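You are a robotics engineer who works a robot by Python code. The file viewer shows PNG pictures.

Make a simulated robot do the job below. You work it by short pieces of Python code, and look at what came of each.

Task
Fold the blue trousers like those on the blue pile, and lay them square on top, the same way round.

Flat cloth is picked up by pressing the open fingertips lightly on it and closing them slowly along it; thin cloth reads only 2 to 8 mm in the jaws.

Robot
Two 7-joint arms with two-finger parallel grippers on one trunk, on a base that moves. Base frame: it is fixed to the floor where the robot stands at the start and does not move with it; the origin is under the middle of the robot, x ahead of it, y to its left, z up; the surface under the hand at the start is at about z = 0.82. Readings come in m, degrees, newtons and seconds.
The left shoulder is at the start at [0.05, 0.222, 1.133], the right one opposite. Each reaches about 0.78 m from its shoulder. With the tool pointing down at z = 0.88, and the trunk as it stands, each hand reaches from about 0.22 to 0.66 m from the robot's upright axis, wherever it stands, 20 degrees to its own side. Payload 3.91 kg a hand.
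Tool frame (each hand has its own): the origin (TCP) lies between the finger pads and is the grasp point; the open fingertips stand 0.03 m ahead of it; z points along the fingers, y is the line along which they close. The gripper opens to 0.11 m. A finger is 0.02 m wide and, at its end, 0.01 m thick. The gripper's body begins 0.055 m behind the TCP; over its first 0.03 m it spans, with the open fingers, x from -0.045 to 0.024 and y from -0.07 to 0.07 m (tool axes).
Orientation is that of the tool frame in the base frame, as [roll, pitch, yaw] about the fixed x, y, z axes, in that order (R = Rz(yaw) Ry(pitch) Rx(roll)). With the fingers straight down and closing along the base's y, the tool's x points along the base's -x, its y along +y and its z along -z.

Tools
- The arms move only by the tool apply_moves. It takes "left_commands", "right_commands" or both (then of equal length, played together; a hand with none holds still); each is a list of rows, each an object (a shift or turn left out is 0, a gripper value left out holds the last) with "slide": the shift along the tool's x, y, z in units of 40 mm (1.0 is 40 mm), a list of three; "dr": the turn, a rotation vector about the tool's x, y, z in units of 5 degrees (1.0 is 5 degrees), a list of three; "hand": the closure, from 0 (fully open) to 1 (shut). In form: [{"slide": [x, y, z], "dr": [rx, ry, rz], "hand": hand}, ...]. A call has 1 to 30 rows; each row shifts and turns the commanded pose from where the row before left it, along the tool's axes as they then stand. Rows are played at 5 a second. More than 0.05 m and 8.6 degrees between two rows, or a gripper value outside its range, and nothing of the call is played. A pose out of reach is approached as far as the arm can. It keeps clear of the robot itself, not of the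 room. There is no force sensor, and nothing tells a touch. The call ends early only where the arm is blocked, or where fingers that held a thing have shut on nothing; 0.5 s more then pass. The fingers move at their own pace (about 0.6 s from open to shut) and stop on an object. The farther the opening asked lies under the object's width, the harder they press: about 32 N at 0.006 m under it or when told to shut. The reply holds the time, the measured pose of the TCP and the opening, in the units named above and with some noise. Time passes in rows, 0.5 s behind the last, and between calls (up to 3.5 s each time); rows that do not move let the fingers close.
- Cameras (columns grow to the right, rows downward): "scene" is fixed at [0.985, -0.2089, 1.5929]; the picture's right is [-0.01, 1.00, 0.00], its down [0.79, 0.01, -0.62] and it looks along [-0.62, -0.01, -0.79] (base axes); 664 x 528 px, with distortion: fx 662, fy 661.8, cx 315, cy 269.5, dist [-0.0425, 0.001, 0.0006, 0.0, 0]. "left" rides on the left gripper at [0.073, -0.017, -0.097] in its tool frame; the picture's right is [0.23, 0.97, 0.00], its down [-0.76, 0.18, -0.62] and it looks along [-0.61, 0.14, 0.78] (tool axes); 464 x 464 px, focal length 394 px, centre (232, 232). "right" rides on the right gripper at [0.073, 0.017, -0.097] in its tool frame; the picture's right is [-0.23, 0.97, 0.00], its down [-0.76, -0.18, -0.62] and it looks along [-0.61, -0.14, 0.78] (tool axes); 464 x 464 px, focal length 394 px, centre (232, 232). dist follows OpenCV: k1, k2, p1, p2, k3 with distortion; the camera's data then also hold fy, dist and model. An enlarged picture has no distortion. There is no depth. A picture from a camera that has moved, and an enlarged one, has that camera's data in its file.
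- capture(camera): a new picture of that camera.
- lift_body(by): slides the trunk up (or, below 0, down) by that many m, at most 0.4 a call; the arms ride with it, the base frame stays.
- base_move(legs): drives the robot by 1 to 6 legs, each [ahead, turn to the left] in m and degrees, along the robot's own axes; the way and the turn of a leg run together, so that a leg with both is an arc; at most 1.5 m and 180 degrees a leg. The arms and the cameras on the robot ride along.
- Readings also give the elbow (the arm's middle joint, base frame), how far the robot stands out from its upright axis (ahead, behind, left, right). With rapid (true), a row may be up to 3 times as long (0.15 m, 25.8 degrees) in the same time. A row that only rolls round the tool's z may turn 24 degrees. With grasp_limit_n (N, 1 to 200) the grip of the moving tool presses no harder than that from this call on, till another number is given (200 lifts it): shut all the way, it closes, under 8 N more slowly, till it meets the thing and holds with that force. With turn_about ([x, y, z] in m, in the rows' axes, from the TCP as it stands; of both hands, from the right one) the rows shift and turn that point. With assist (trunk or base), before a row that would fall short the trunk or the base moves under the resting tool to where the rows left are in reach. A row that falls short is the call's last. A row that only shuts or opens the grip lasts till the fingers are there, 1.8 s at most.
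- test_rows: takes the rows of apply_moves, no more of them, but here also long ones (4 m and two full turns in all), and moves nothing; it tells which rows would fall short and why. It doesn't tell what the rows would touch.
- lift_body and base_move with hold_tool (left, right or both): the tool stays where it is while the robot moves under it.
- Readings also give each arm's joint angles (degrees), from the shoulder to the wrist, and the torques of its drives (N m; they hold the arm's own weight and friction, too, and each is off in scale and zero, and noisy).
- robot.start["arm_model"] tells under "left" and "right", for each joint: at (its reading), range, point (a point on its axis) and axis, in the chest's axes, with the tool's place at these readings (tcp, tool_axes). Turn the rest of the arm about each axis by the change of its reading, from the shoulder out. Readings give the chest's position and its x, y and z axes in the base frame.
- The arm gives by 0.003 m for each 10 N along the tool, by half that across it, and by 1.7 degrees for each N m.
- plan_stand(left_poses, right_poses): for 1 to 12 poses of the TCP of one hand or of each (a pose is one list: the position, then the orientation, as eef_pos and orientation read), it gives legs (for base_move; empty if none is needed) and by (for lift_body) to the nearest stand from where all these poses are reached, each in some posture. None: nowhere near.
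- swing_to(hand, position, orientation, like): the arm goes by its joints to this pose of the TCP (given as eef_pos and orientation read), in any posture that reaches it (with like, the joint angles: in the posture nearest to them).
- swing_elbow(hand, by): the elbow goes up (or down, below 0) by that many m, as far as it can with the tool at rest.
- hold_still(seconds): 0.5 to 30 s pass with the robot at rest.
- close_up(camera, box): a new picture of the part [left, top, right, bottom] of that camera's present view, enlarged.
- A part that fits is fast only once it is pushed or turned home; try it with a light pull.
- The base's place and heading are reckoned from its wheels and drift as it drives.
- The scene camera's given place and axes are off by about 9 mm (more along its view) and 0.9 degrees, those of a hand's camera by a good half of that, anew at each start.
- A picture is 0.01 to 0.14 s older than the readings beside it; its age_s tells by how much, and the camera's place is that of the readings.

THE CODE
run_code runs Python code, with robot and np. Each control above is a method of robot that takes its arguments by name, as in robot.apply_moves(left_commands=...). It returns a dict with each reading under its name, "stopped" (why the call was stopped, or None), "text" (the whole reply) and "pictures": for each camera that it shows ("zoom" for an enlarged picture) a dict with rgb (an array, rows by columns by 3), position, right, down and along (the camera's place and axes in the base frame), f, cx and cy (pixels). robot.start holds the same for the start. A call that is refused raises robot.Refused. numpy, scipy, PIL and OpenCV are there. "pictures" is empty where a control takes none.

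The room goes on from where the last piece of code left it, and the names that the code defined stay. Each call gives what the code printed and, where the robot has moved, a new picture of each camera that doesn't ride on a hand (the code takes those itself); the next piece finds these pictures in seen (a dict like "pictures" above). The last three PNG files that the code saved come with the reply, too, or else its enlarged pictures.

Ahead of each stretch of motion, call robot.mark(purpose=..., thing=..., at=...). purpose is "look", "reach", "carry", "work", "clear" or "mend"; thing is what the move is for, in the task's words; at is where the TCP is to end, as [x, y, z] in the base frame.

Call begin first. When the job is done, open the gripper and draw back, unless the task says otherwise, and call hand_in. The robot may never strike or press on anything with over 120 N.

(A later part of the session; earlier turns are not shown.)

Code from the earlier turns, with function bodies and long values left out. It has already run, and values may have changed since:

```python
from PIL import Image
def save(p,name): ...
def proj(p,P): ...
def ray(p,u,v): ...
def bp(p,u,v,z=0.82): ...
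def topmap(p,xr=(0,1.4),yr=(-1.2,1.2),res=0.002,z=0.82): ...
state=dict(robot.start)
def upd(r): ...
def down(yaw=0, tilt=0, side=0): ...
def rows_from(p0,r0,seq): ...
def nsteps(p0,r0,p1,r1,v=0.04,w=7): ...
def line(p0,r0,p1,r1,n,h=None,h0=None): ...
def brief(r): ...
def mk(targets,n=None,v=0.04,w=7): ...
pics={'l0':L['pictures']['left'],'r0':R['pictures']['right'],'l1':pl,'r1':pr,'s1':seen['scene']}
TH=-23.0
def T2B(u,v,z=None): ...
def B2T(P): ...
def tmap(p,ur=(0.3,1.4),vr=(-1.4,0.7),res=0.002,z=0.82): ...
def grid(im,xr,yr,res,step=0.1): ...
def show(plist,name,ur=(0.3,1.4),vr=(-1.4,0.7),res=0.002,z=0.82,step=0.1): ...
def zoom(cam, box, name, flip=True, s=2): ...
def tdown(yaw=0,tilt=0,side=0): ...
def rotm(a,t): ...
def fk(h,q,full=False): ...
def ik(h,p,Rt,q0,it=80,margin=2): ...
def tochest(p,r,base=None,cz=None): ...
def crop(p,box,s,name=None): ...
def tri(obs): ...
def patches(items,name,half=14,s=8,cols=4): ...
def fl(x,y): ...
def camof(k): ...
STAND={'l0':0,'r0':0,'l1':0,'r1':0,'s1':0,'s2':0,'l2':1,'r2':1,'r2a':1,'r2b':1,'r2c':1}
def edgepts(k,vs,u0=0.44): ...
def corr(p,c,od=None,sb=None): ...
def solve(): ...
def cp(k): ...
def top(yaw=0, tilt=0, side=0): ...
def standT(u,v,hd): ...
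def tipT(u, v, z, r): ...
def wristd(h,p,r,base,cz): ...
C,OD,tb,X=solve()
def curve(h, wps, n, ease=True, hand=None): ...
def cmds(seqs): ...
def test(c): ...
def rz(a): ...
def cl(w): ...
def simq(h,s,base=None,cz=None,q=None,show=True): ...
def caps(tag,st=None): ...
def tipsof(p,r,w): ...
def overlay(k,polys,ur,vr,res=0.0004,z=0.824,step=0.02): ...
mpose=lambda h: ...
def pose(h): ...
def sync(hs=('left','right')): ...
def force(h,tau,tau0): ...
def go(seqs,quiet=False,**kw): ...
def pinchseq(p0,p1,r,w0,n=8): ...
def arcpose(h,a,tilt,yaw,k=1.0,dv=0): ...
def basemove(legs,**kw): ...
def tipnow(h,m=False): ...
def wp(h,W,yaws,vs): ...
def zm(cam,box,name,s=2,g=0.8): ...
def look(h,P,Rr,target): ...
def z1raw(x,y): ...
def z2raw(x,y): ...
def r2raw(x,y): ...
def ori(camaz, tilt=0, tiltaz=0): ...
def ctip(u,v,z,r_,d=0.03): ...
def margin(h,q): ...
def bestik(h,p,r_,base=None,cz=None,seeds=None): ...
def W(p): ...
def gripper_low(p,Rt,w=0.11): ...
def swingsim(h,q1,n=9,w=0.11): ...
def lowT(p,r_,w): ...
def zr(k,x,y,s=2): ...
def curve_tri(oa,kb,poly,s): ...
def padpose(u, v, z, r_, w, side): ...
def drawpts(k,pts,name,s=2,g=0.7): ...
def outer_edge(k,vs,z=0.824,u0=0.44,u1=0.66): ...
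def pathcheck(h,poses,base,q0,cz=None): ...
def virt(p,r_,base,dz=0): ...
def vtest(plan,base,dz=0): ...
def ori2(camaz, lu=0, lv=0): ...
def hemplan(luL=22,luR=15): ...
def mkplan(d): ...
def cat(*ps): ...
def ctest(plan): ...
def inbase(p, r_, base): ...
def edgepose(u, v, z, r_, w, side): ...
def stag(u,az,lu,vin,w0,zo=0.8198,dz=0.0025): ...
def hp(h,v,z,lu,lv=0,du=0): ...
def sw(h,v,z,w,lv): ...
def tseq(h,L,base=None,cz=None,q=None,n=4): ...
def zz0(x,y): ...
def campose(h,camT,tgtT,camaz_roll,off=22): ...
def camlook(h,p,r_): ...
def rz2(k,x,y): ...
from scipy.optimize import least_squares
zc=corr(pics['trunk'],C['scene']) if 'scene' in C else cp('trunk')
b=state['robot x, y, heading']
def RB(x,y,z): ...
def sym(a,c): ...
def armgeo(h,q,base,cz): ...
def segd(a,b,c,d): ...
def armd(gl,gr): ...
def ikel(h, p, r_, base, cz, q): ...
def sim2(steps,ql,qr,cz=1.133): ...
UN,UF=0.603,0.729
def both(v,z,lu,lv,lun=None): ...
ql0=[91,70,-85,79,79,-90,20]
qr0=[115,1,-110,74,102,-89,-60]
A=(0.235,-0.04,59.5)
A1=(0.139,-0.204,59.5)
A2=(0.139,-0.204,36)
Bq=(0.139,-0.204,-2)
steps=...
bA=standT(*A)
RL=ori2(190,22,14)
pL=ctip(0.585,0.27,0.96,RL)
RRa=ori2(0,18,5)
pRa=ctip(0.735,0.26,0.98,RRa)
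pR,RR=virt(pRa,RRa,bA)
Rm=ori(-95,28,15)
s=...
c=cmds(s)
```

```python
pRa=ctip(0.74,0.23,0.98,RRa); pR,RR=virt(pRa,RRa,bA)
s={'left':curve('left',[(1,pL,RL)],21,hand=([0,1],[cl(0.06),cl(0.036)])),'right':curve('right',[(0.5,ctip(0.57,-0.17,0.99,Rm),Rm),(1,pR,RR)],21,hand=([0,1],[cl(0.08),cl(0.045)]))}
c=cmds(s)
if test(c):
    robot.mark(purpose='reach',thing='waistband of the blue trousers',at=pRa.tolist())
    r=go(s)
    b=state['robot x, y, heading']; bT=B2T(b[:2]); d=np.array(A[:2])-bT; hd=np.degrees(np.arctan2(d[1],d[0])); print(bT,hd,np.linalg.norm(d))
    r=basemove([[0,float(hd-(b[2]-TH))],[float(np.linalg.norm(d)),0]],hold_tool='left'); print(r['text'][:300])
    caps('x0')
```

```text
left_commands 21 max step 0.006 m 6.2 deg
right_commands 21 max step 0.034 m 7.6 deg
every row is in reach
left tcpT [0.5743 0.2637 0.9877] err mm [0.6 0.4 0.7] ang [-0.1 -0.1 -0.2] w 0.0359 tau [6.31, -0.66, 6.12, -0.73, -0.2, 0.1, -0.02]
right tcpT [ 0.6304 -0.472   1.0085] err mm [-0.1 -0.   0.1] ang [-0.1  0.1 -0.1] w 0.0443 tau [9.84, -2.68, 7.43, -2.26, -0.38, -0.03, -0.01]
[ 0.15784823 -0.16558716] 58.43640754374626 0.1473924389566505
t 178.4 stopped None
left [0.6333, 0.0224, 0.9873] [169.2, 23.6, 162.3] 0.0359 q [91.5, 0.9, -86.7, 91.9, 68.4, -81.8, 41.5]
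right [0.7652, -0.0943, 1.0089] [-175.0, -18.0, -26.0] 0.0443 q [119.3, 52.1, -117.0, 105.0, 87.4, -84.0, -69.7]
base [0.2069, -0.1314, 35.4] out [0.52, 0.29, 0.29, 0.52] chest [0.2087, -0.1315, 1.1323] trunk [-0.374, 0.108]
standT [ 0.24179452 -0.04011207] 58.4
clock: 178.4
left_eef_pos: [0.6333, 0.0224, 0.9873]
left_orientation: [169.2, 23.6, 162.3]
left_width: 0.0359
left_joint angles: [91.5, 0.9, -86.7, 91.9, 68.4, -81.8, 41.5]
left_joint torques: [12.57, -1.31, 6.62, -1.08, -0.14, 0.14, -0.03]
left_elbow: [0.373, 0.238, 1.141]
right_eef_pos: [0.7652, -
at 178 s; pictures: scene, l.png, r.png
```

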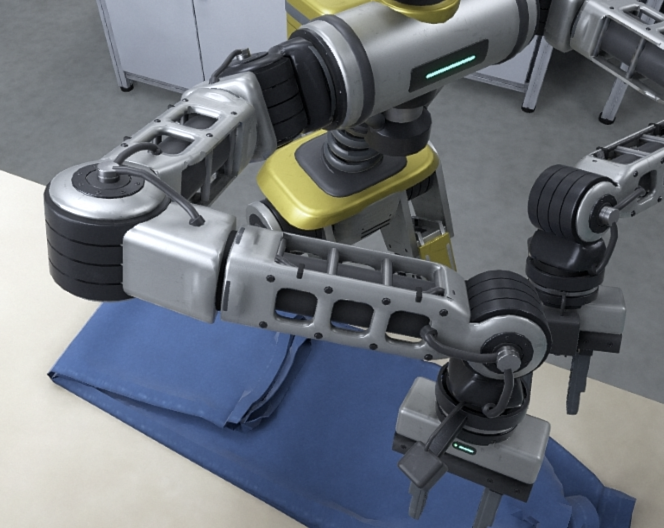

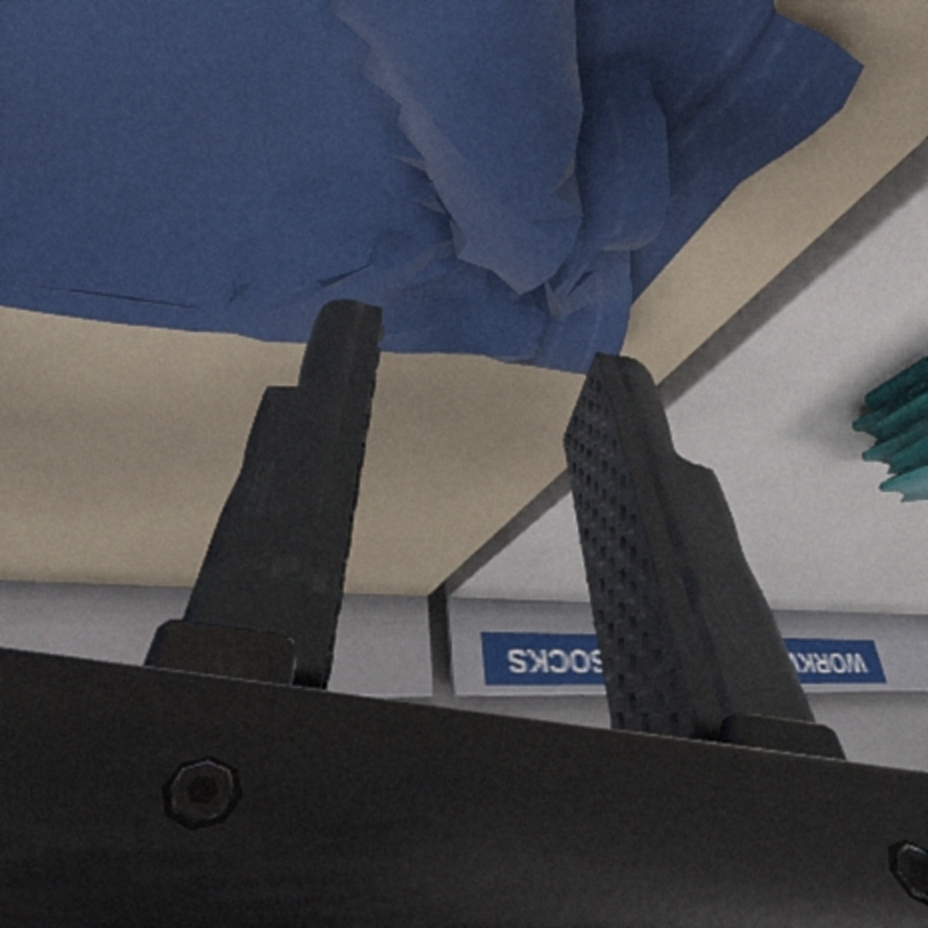

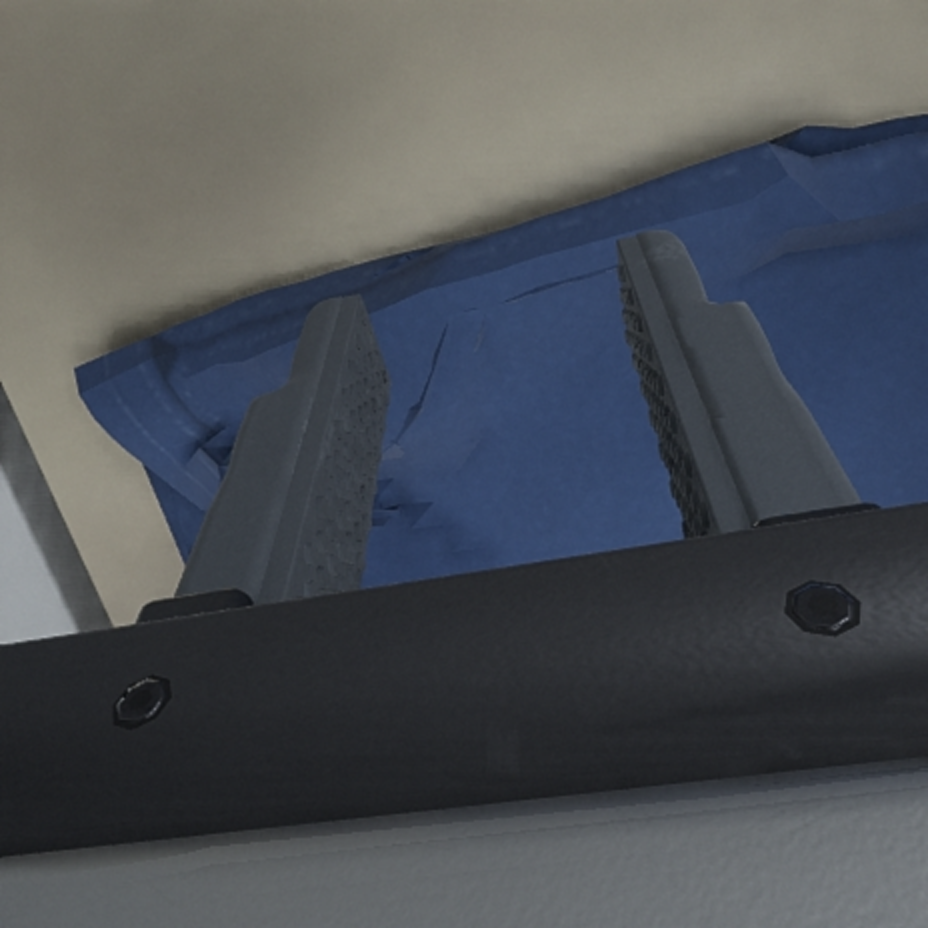

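```python
z=zm('left',[230,0,440,210],'z1.png',s=2,g=0.55); pics['lx0z']=z; STAND['lx0z']=7
print(OD[7])
print('lower corner',B2T(bp(*zr('lx0',863,66),0.826)),'far corner',B2T(bp(*zr('rx0',76,368),0.826)))
for px in[(0,383),(85,620)]: print('table end',B2T(bp(*zr('rx0',*px),0.8205)))
for px in[(928,135),(430,595)]: print('table end',B2T(bp(*zr('lx0',*px),0.8205)))
ims=[]
for k in('lx0','rx0'):
    im,_=tmap(cp(k),(0.52,0.80),(0.22,0.48),0.0005,0.826); im=np.clip((im/255.)**0.6*255,0,255).astype(np.uint8); ims.append(grid(im,(0.52,0.80),(0.22,0.48),0.0005,0.02))
Image.fromarray(np.hstack(ims)).save('m.png')
```

```text
[0. 0. 0.]
lower corner [0.58010343 0.41565053 0.826     ] far corner [0.74142504 0.42191889 0.826     ]
table end [0.74187973 0.46613836 0.8205    ]
table end [0.61871478 0.47914302 0.8205    ]
table end [0.59647539 0.46634384 0.8205    ]
table end [1.14346685 0.47205026 0.8205    ]
at 178 s; pictures: z1.png, m.png
```

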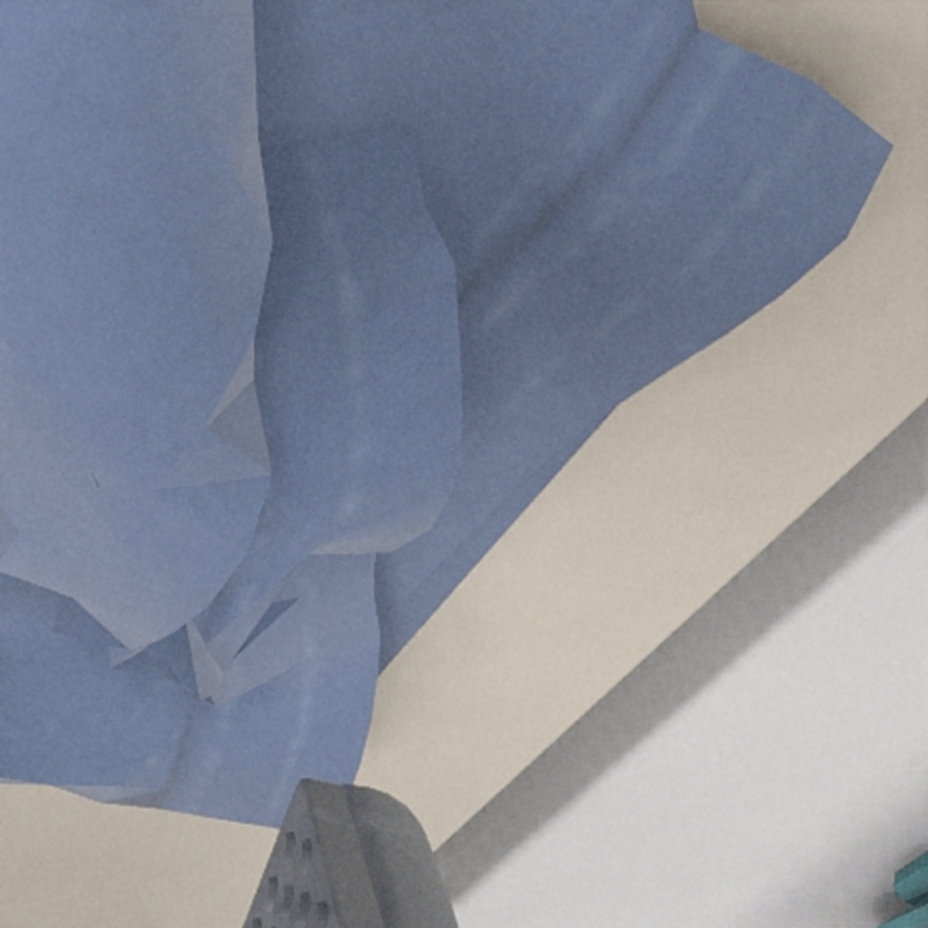

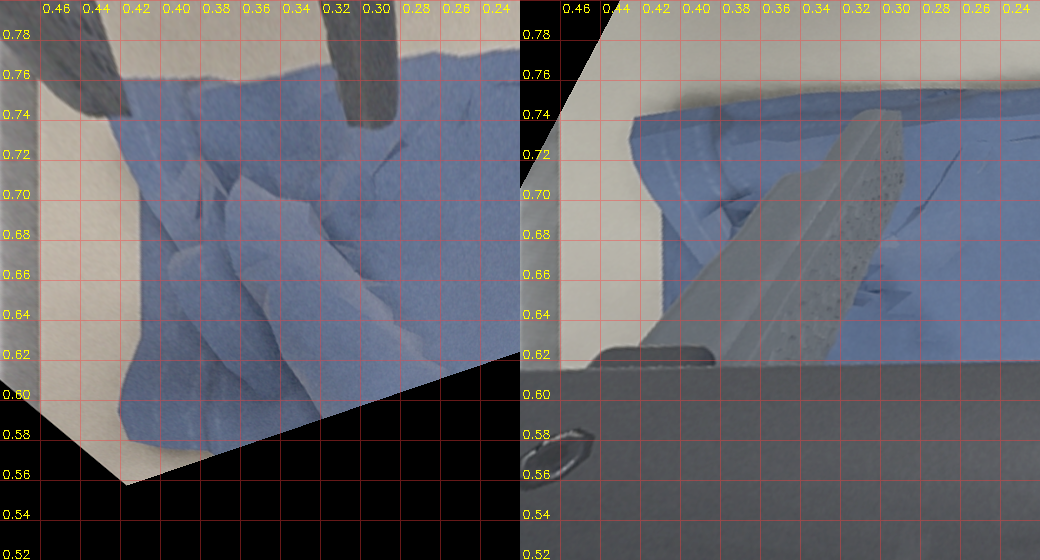

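```python
def zx(x,y): return (cp('lx0'),230+(x+.5)*210/928-.5,(y+.5)*210/928-.5)
def z9(x,y): return (cp('lw9'),80+(x+.5)*220/928-.5,(y+.5)*220/928-.5)
La=[(412,130),(430,205),(455,262),(462,440),(435,530),(272,240),(252,345),(268,470),(130,650),(310,552)]
Lb=[(110,288),(135,248),(270,190),(430,150),(517,150),(105,503),(295,455),(342,443),(705,458),(525,285)]
for a in La:
    out=[]
    for b_ in Lb:
        X,e=tri([zx(*a),z9(*b_)]); ee=np.abs(np.r_[e[0],e[1]]).max(); X=B2T(X)
        if ee<7 and 0.815<X[2]<0.87: out.append((b_,np.round(X,3).tolist(),ee))
    print(a,out)
```

```text
(412, 130) [((110, 288), [0.601, 0.349, 0.824], np.float64(0.7)), ((135, 248), [0.604, 0.353, 0.818], np.float64(0.3))]
(430, 205) [((110, 288), [0.603, 0.351, 0.837], np.float64(0.3)), ((135, 248), [0.606, 0.355, 0.831], np.float64(0.7))]
(455, 262) [((110, 288), [0.603, 0.353, 0.846], np.float64(1.1)), ((135, 248), [0.606, 0.356, 0.841], np.float64(0.2)), ((270, 190), [0.62, 0.366, 0.824], np.float64(5.0))]
(462, 440) [((135, 248), [0.611, 0.358, 0.868], np.float64(4.6)), ((270, 190), [0.623, 0.366, 0.855], np.float64(0.2))]
(435, 530) [((270, 190), [0.626, 0.365, 0.868], np.float64(6.3)), ((430, 150), [0.641, 0.373, 0.855], np.float64(1.3)), ((517, 150), [0.65, 0.377, 0.848], np.float64(6.8))]
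(272, 240) [((105, 503), [0.604, 0.326, 0.851], np.float64(1.6))]
(252, 345) [((295, 455), [0.626, 0.334, 0.844], np.float64(1.7)), ((342, 443), [0.631, 0.336, 0.839], np.float64(3.7))]
(268, 470) [((295, 455), [0.628, 0.337, 0.864], np.float64(1.7)), ((342, 443), [0.633, 0.339, 0.86], np.float64(0.3)), ((525, 285), [0.657, 0.357, 0.832], np.float64(0.5))]
(130, 650) [((705, 458), [0.681, 0.34, 0.855], np.float64(0.3))]
(310, 552) [((525, 285), [0.655, 0.359, 0.851], np.float64(1.3))]
at 178 s; pictures: none, as the robot has not moved
```

```python
Rp=ori(203,15,23); d=np.array([np.cos(np.radians(23)),np.sin(np.radians(23))]); n=np.array([d[1],-d[0]])
E=np.array([0.617,0.363]); c0=E+(0.025-0.018)*n-0.006*d
p0=tipT(*c0,0.8235,Rp)
robot.mark(purpose='mend',thing='top waist corner of the blue trousers',at=p0.tolist())
s={'left':curve('left',[(0.55,tipT(*(c0-0.003*n),0.875,Rp),Rp),(0.8,tipT(*(c0-0.002*n),0.845,Rp),Rp),(1,p0,Rp)],14)}
c=cmds(s); print(lowT(p0,Rp,0.036))
if test(c):
    r=go(s); print(r['left_joint angles'])
    caps('x1')
    z=zm('left',[130,60,400,330],'z1.png',s=2,g=0.55)
```

```text
left_commands 14 max step 0.021 m 3.1 deg
[0.625 0.328 0.823]
every row is in reach
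left tcpT [0.6155 0.355  0.857 ] err mm [0.  0.3 2.1] ang [ 0.  -0.1  0.1] w 0.0357 tau [12.46, -3.02, 4.5, 0.04, 0.17, 0.18, 0.02]
[77.8, -8.1, -89.2, 52.4, 72.0, -71.2, 27.2]
at 181 s; pictures: scene, l.png, r.png, z1.png
```

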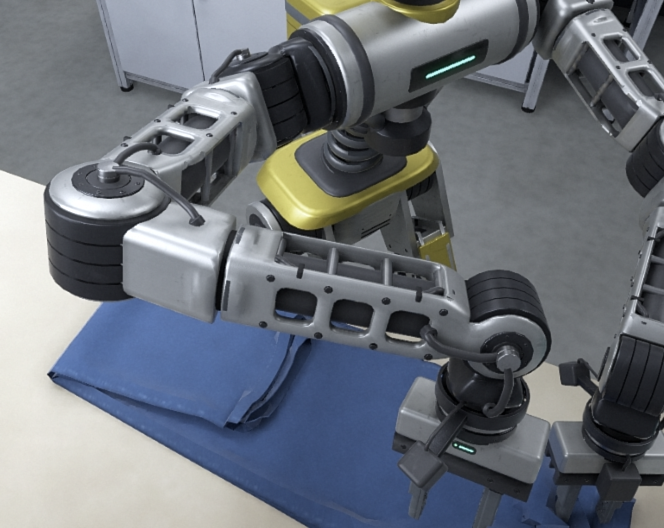

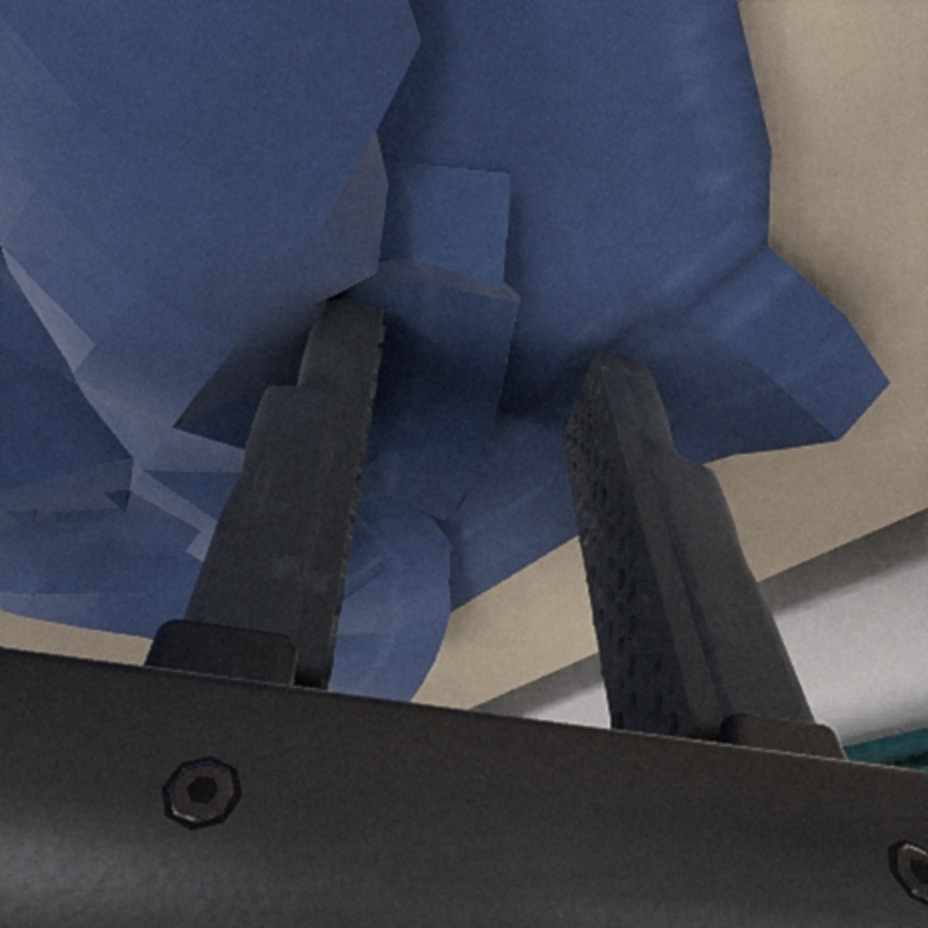

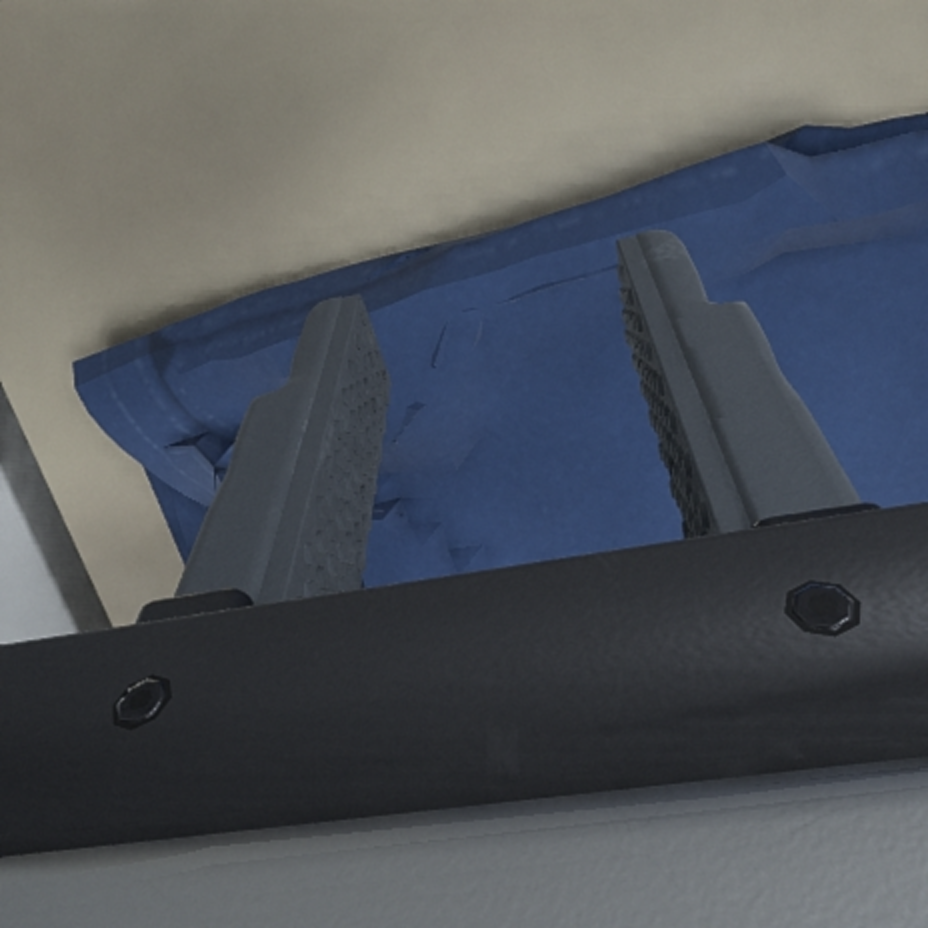

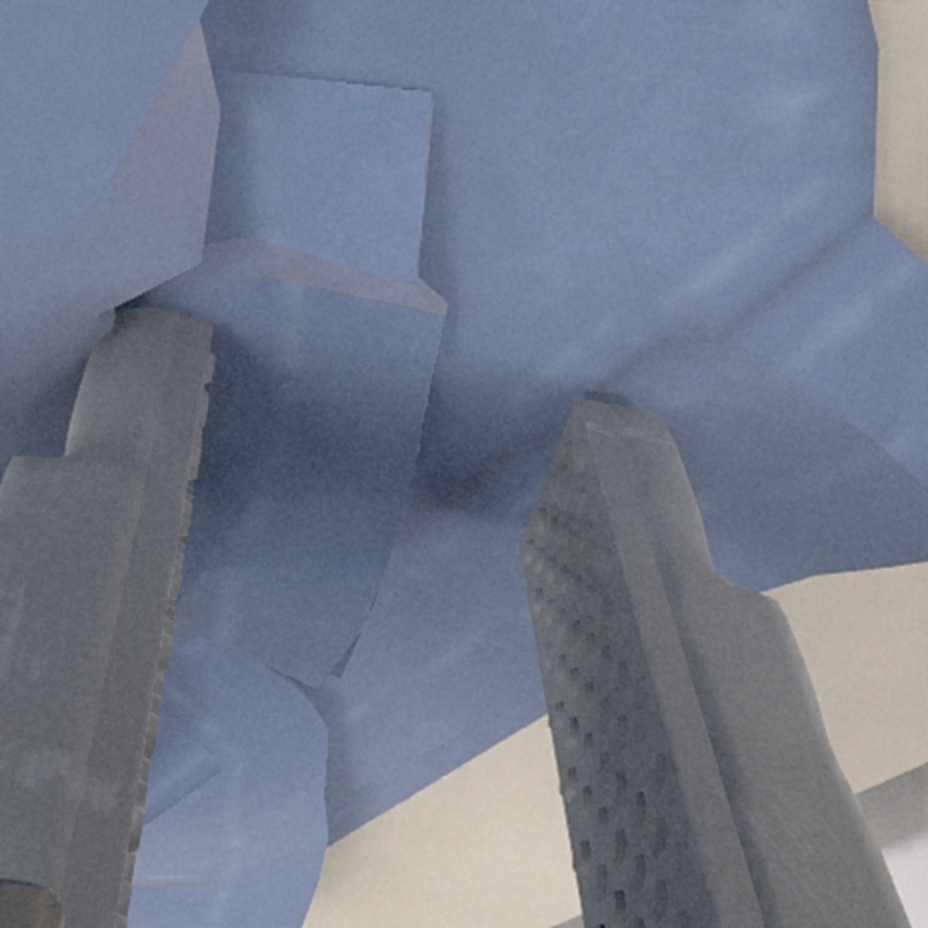

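```python
p1=tipT(*(c0+0.0165*n),0.8235,Rp)
robot.mark(purpose='mend',thing='top waist corner of the blue trousers',at=p1.tolist())
r=go({'left':pinchseq(p0,p1,Rp,0.036,6)})
caps('x2')
z=zm('left',[130,60,400,330],'z1.png',s=2,g=0.55)
```

```text
left tcpT [0.6219 0.3398 0.8575] err mm [-0.1  0.2  2.6] ang [ 0.  -0.1  0.1] w 0.0052 tau [11.66, -2.7, 3.92, 0.44, 0.2, 0.24, 0.08]
at 183 s; pictures: scene, l.png, r.png, z1.png
```

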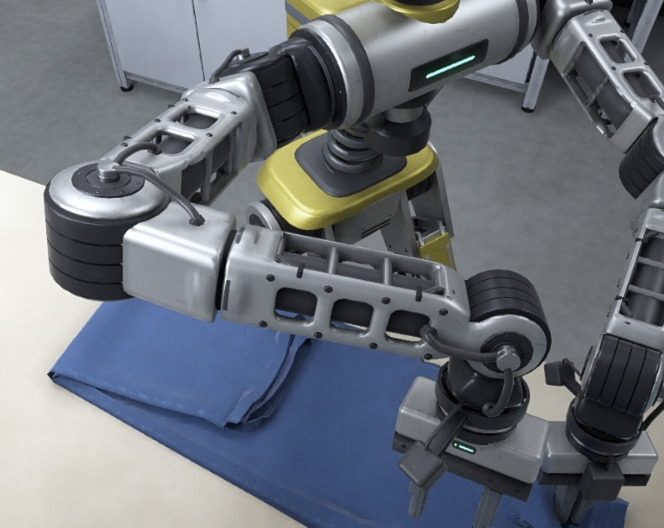

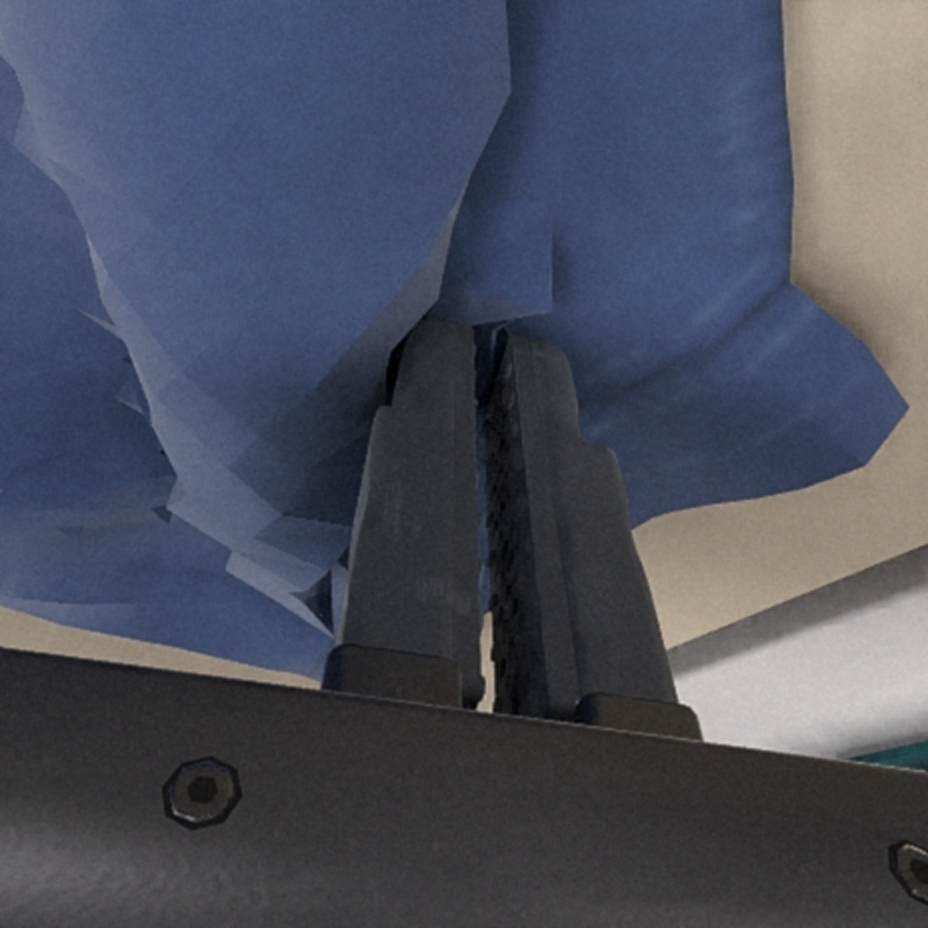

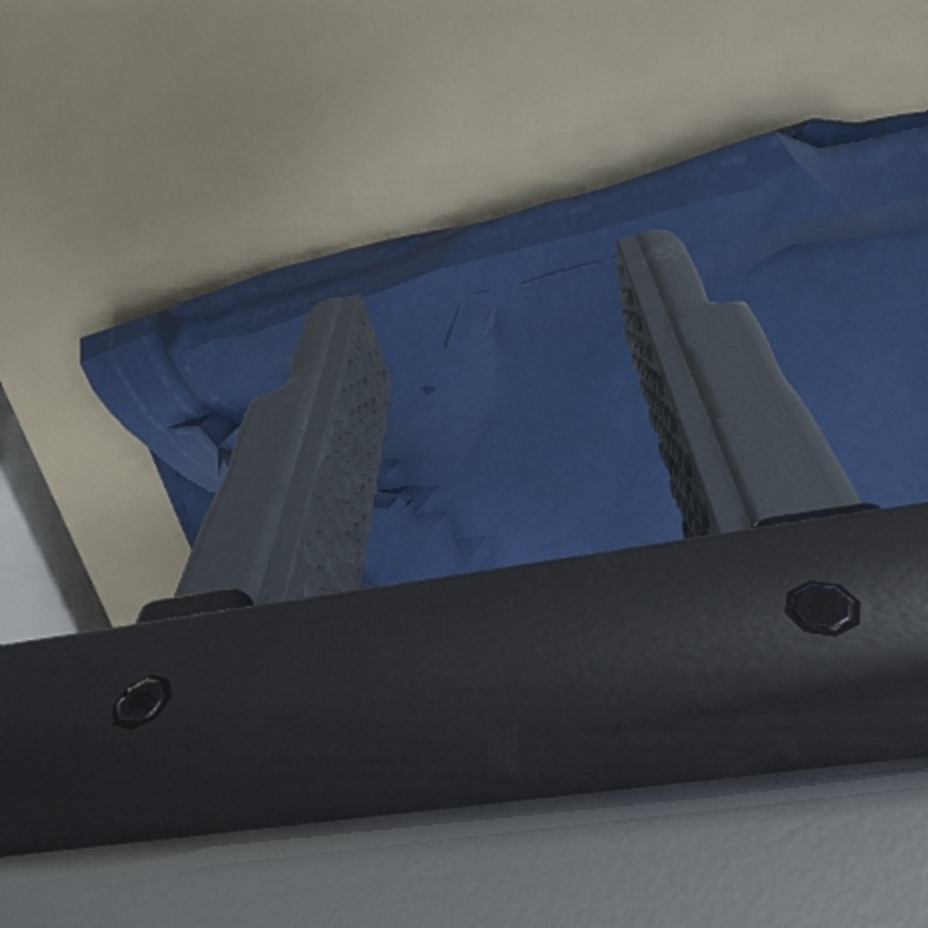

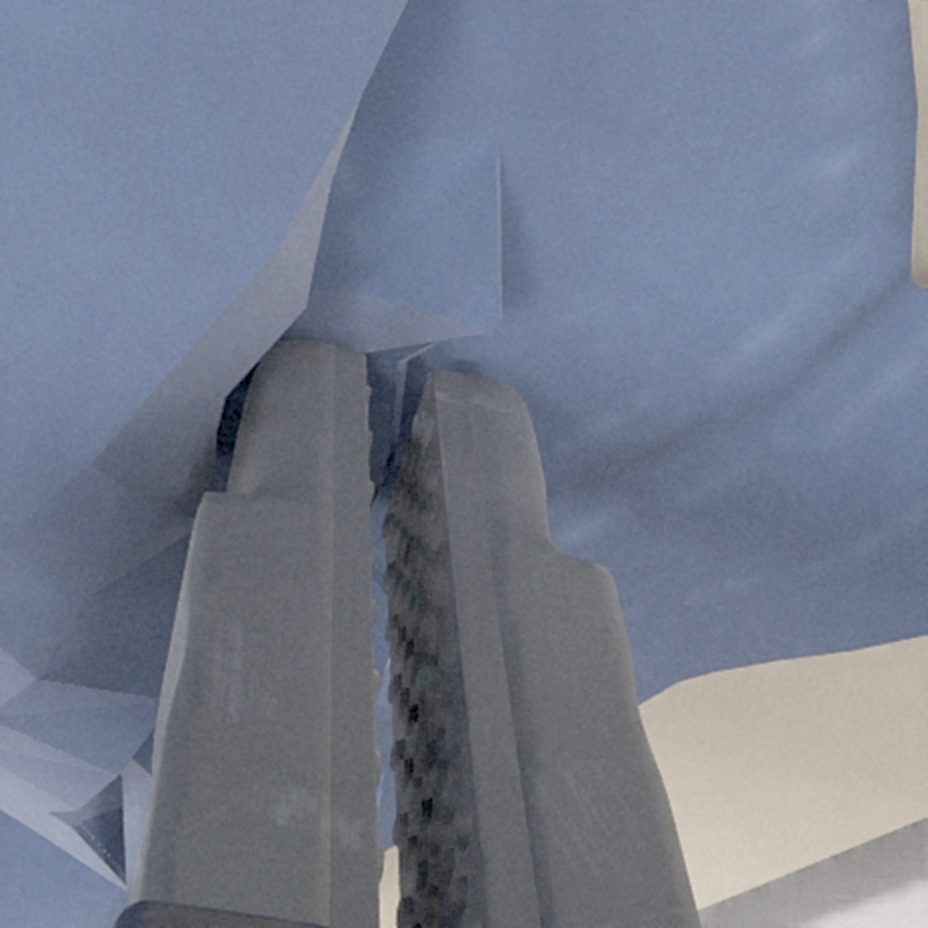

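```python
Rq=ori2(182,20,8)
pt=tipT(0.608,0.388,0.846,Rq)
robot.mark(purpose='mend',thing='top waist corner of the blue trousers',at=pt.tolist())
s={'left':curve('left',[(0.25,tipT(0.618,0.345,0.842,Rp),Rp),(1,pt,Rq)],11)}
c=cmds(s)
if test(c):
    r=go(s); print(r['left_joint angles'])
    caps('x3')
    z=zm('scene',[440,330,664,528],'z1.png',s=1.5,g=0.6)
```

```text
left_commands 11 max step 0.007 m 3.5 deg
every row is in reach
left tcpT [0.607  0.3832 0.8777] err mm [ 0.3 -0.7  0.5] ang [ 0.  -0.   0.1] w 0.002 tau [14.66, -1.56, 5.34, 0.07, -0.15, 0.35, 0.02]
[80.2, -0.7, -90.1, 60.8, 71.9, -65.9, 6.7]
at 186 s; pictures: scene, l.png, r.png, z1.png
```

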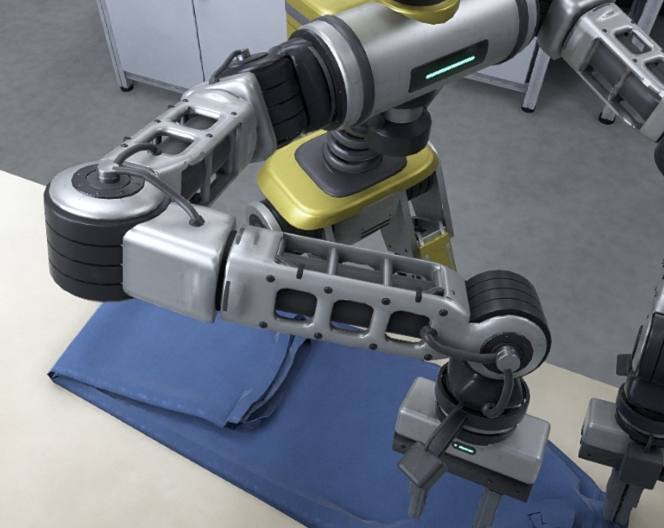

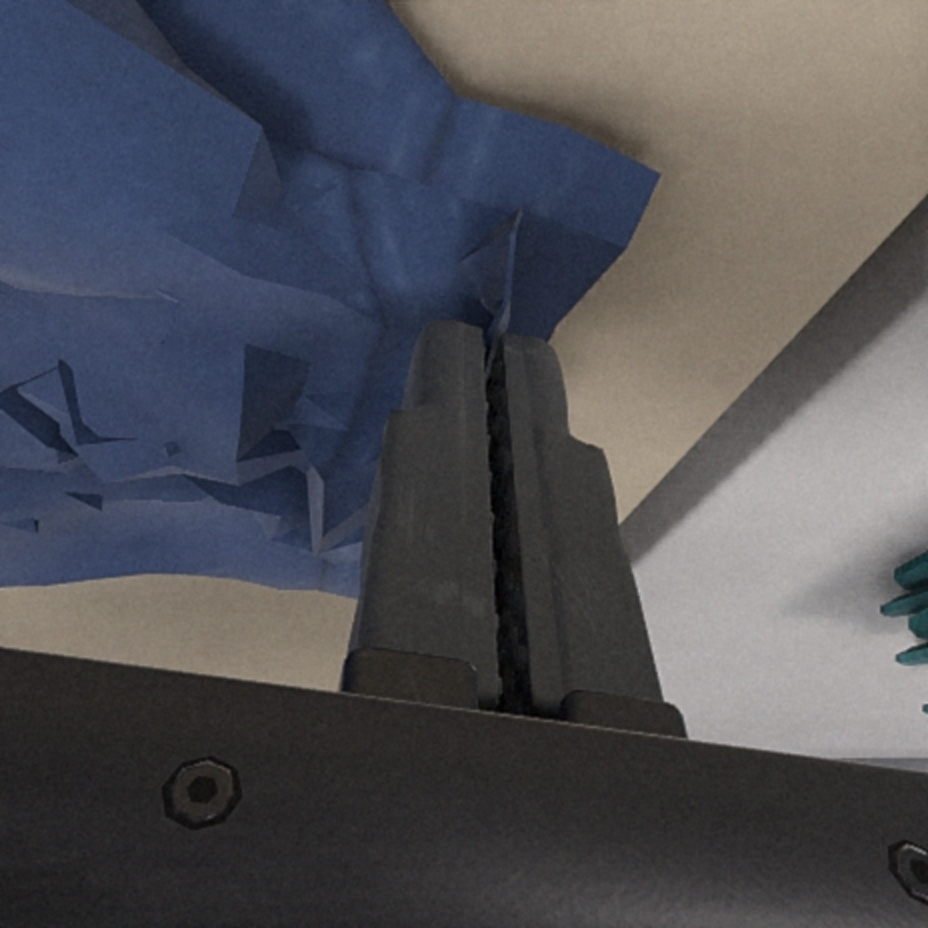

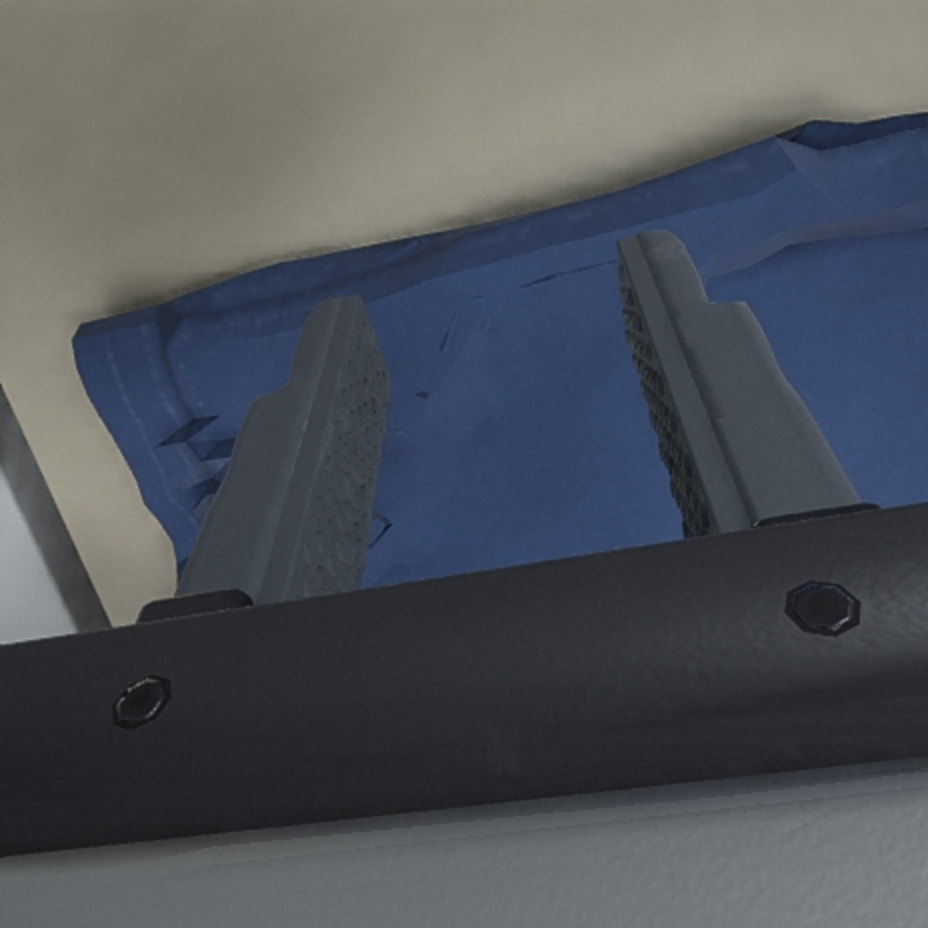

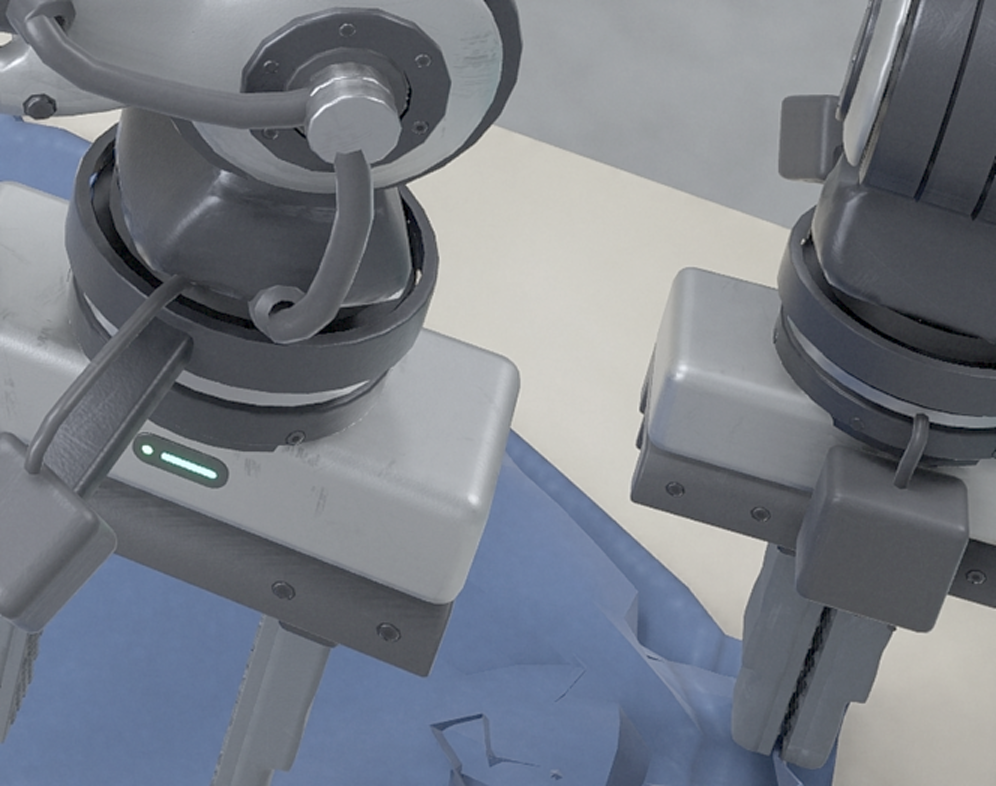

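```python
ims=[]
for k in('lx3','rx3'):
    im,_=tmap(cp(k),(0.52,0.80),(0.22,0.48),0.0005,0.828); im=np.clip((im/255.)**0.6*255,0,255).astype(np.uint8); ims.append(grid(im,(0.52,0.80),(0.22,0.48),0.0005,0.02))
Image.fromarray(np.hstack(ims)).save('m.png')
z=zm('left',[60,0,360,300],'z1.png',s=2,g=0.55)
```

```text
at 186 s; pictures: m.png, z1.png
```

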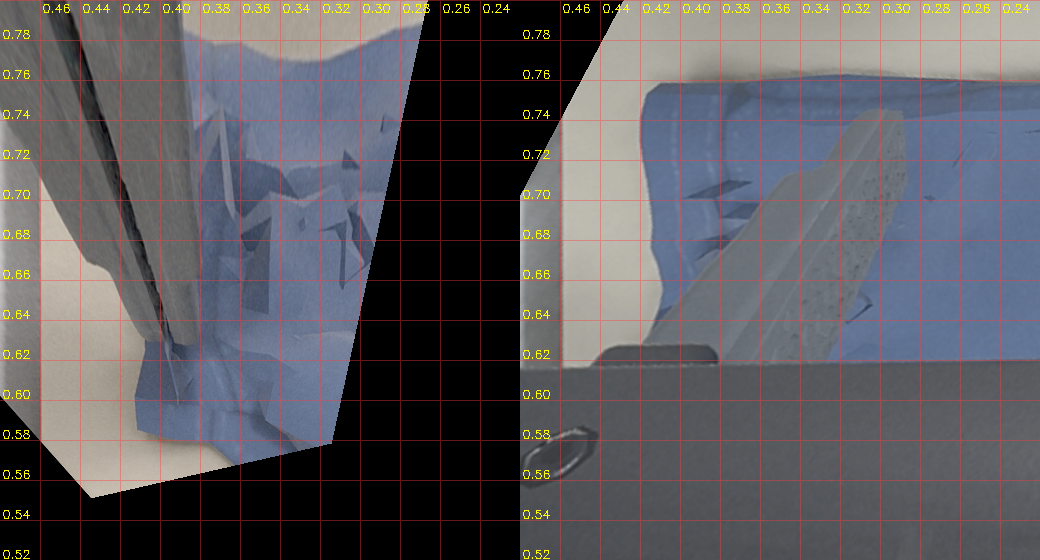

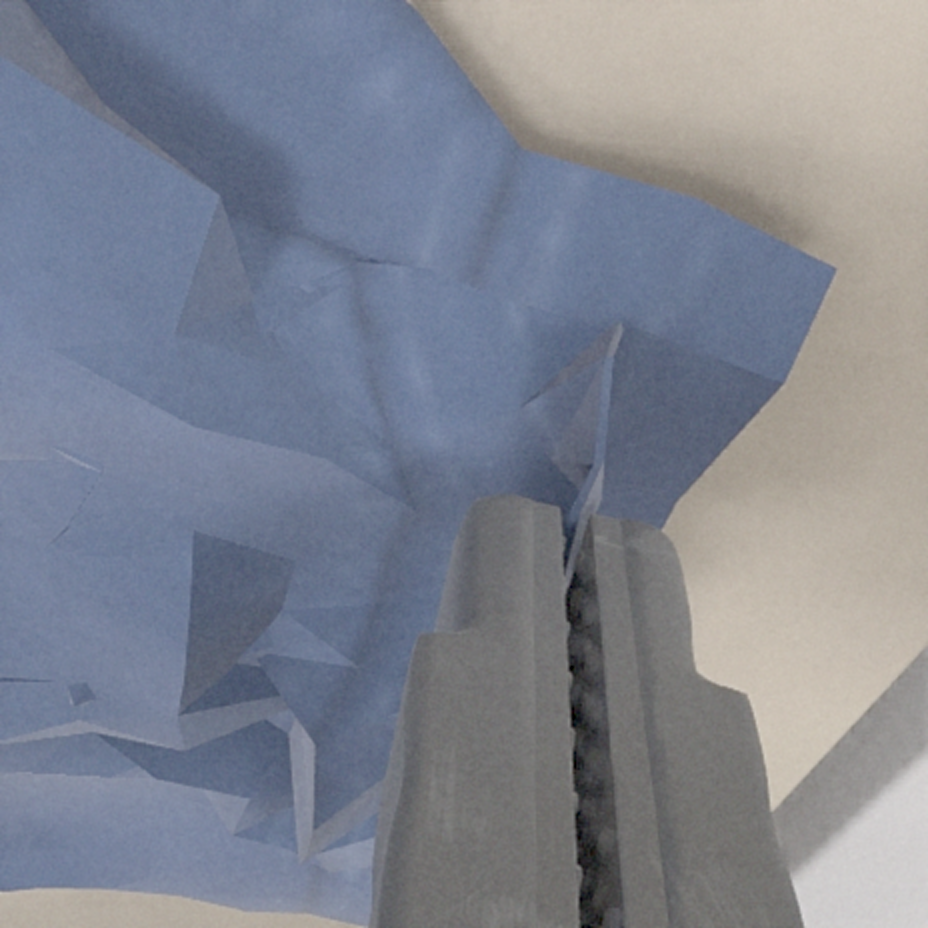

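```python
Rq=ori2(180,21,8)
pt=tipT(0.598,0.396,0.832,Rq)
robot.mark(purpose='mend',thing='top waist corner of the blue trousers',at=pt.tolist())
s={'left':curve('left',[(0.55,tipT(0.593,0.401,0.845,Rq),Rq),(1,pt,Rq)],7)}
r=go(s); print(r['left_joint angles'])
caps('x4')
ims=[]
for k in('lx4','rx4'):
    im,_=tmap(cp(k),(0.52,0.80),(0.22,0.48),0.0005,0.828); im=np.clip((im/255.)**0.6*255,0,255).astype(np.uint8); ims.append(grid(im,(0.52,0.80),(0.22,0.48),0.0005,0.02))
Image.fromarray(np.hstack(ims)).save('m.png')
```

```text
left tcpT [0.5958 0.3918 0.8635] err mm [-0.4  0.2  0.4] ang [0.2 0.2 0.3] w 0.002 tau [13.85, -2.38, 5.17, 0.35, 0.0, 0.29, 0.06]
[78.6, 2.1, -90.4, 63.1, 70.4, -64.0, 4.8]
at 187 s; pictures: scene, l.png, r.png, m.png
```

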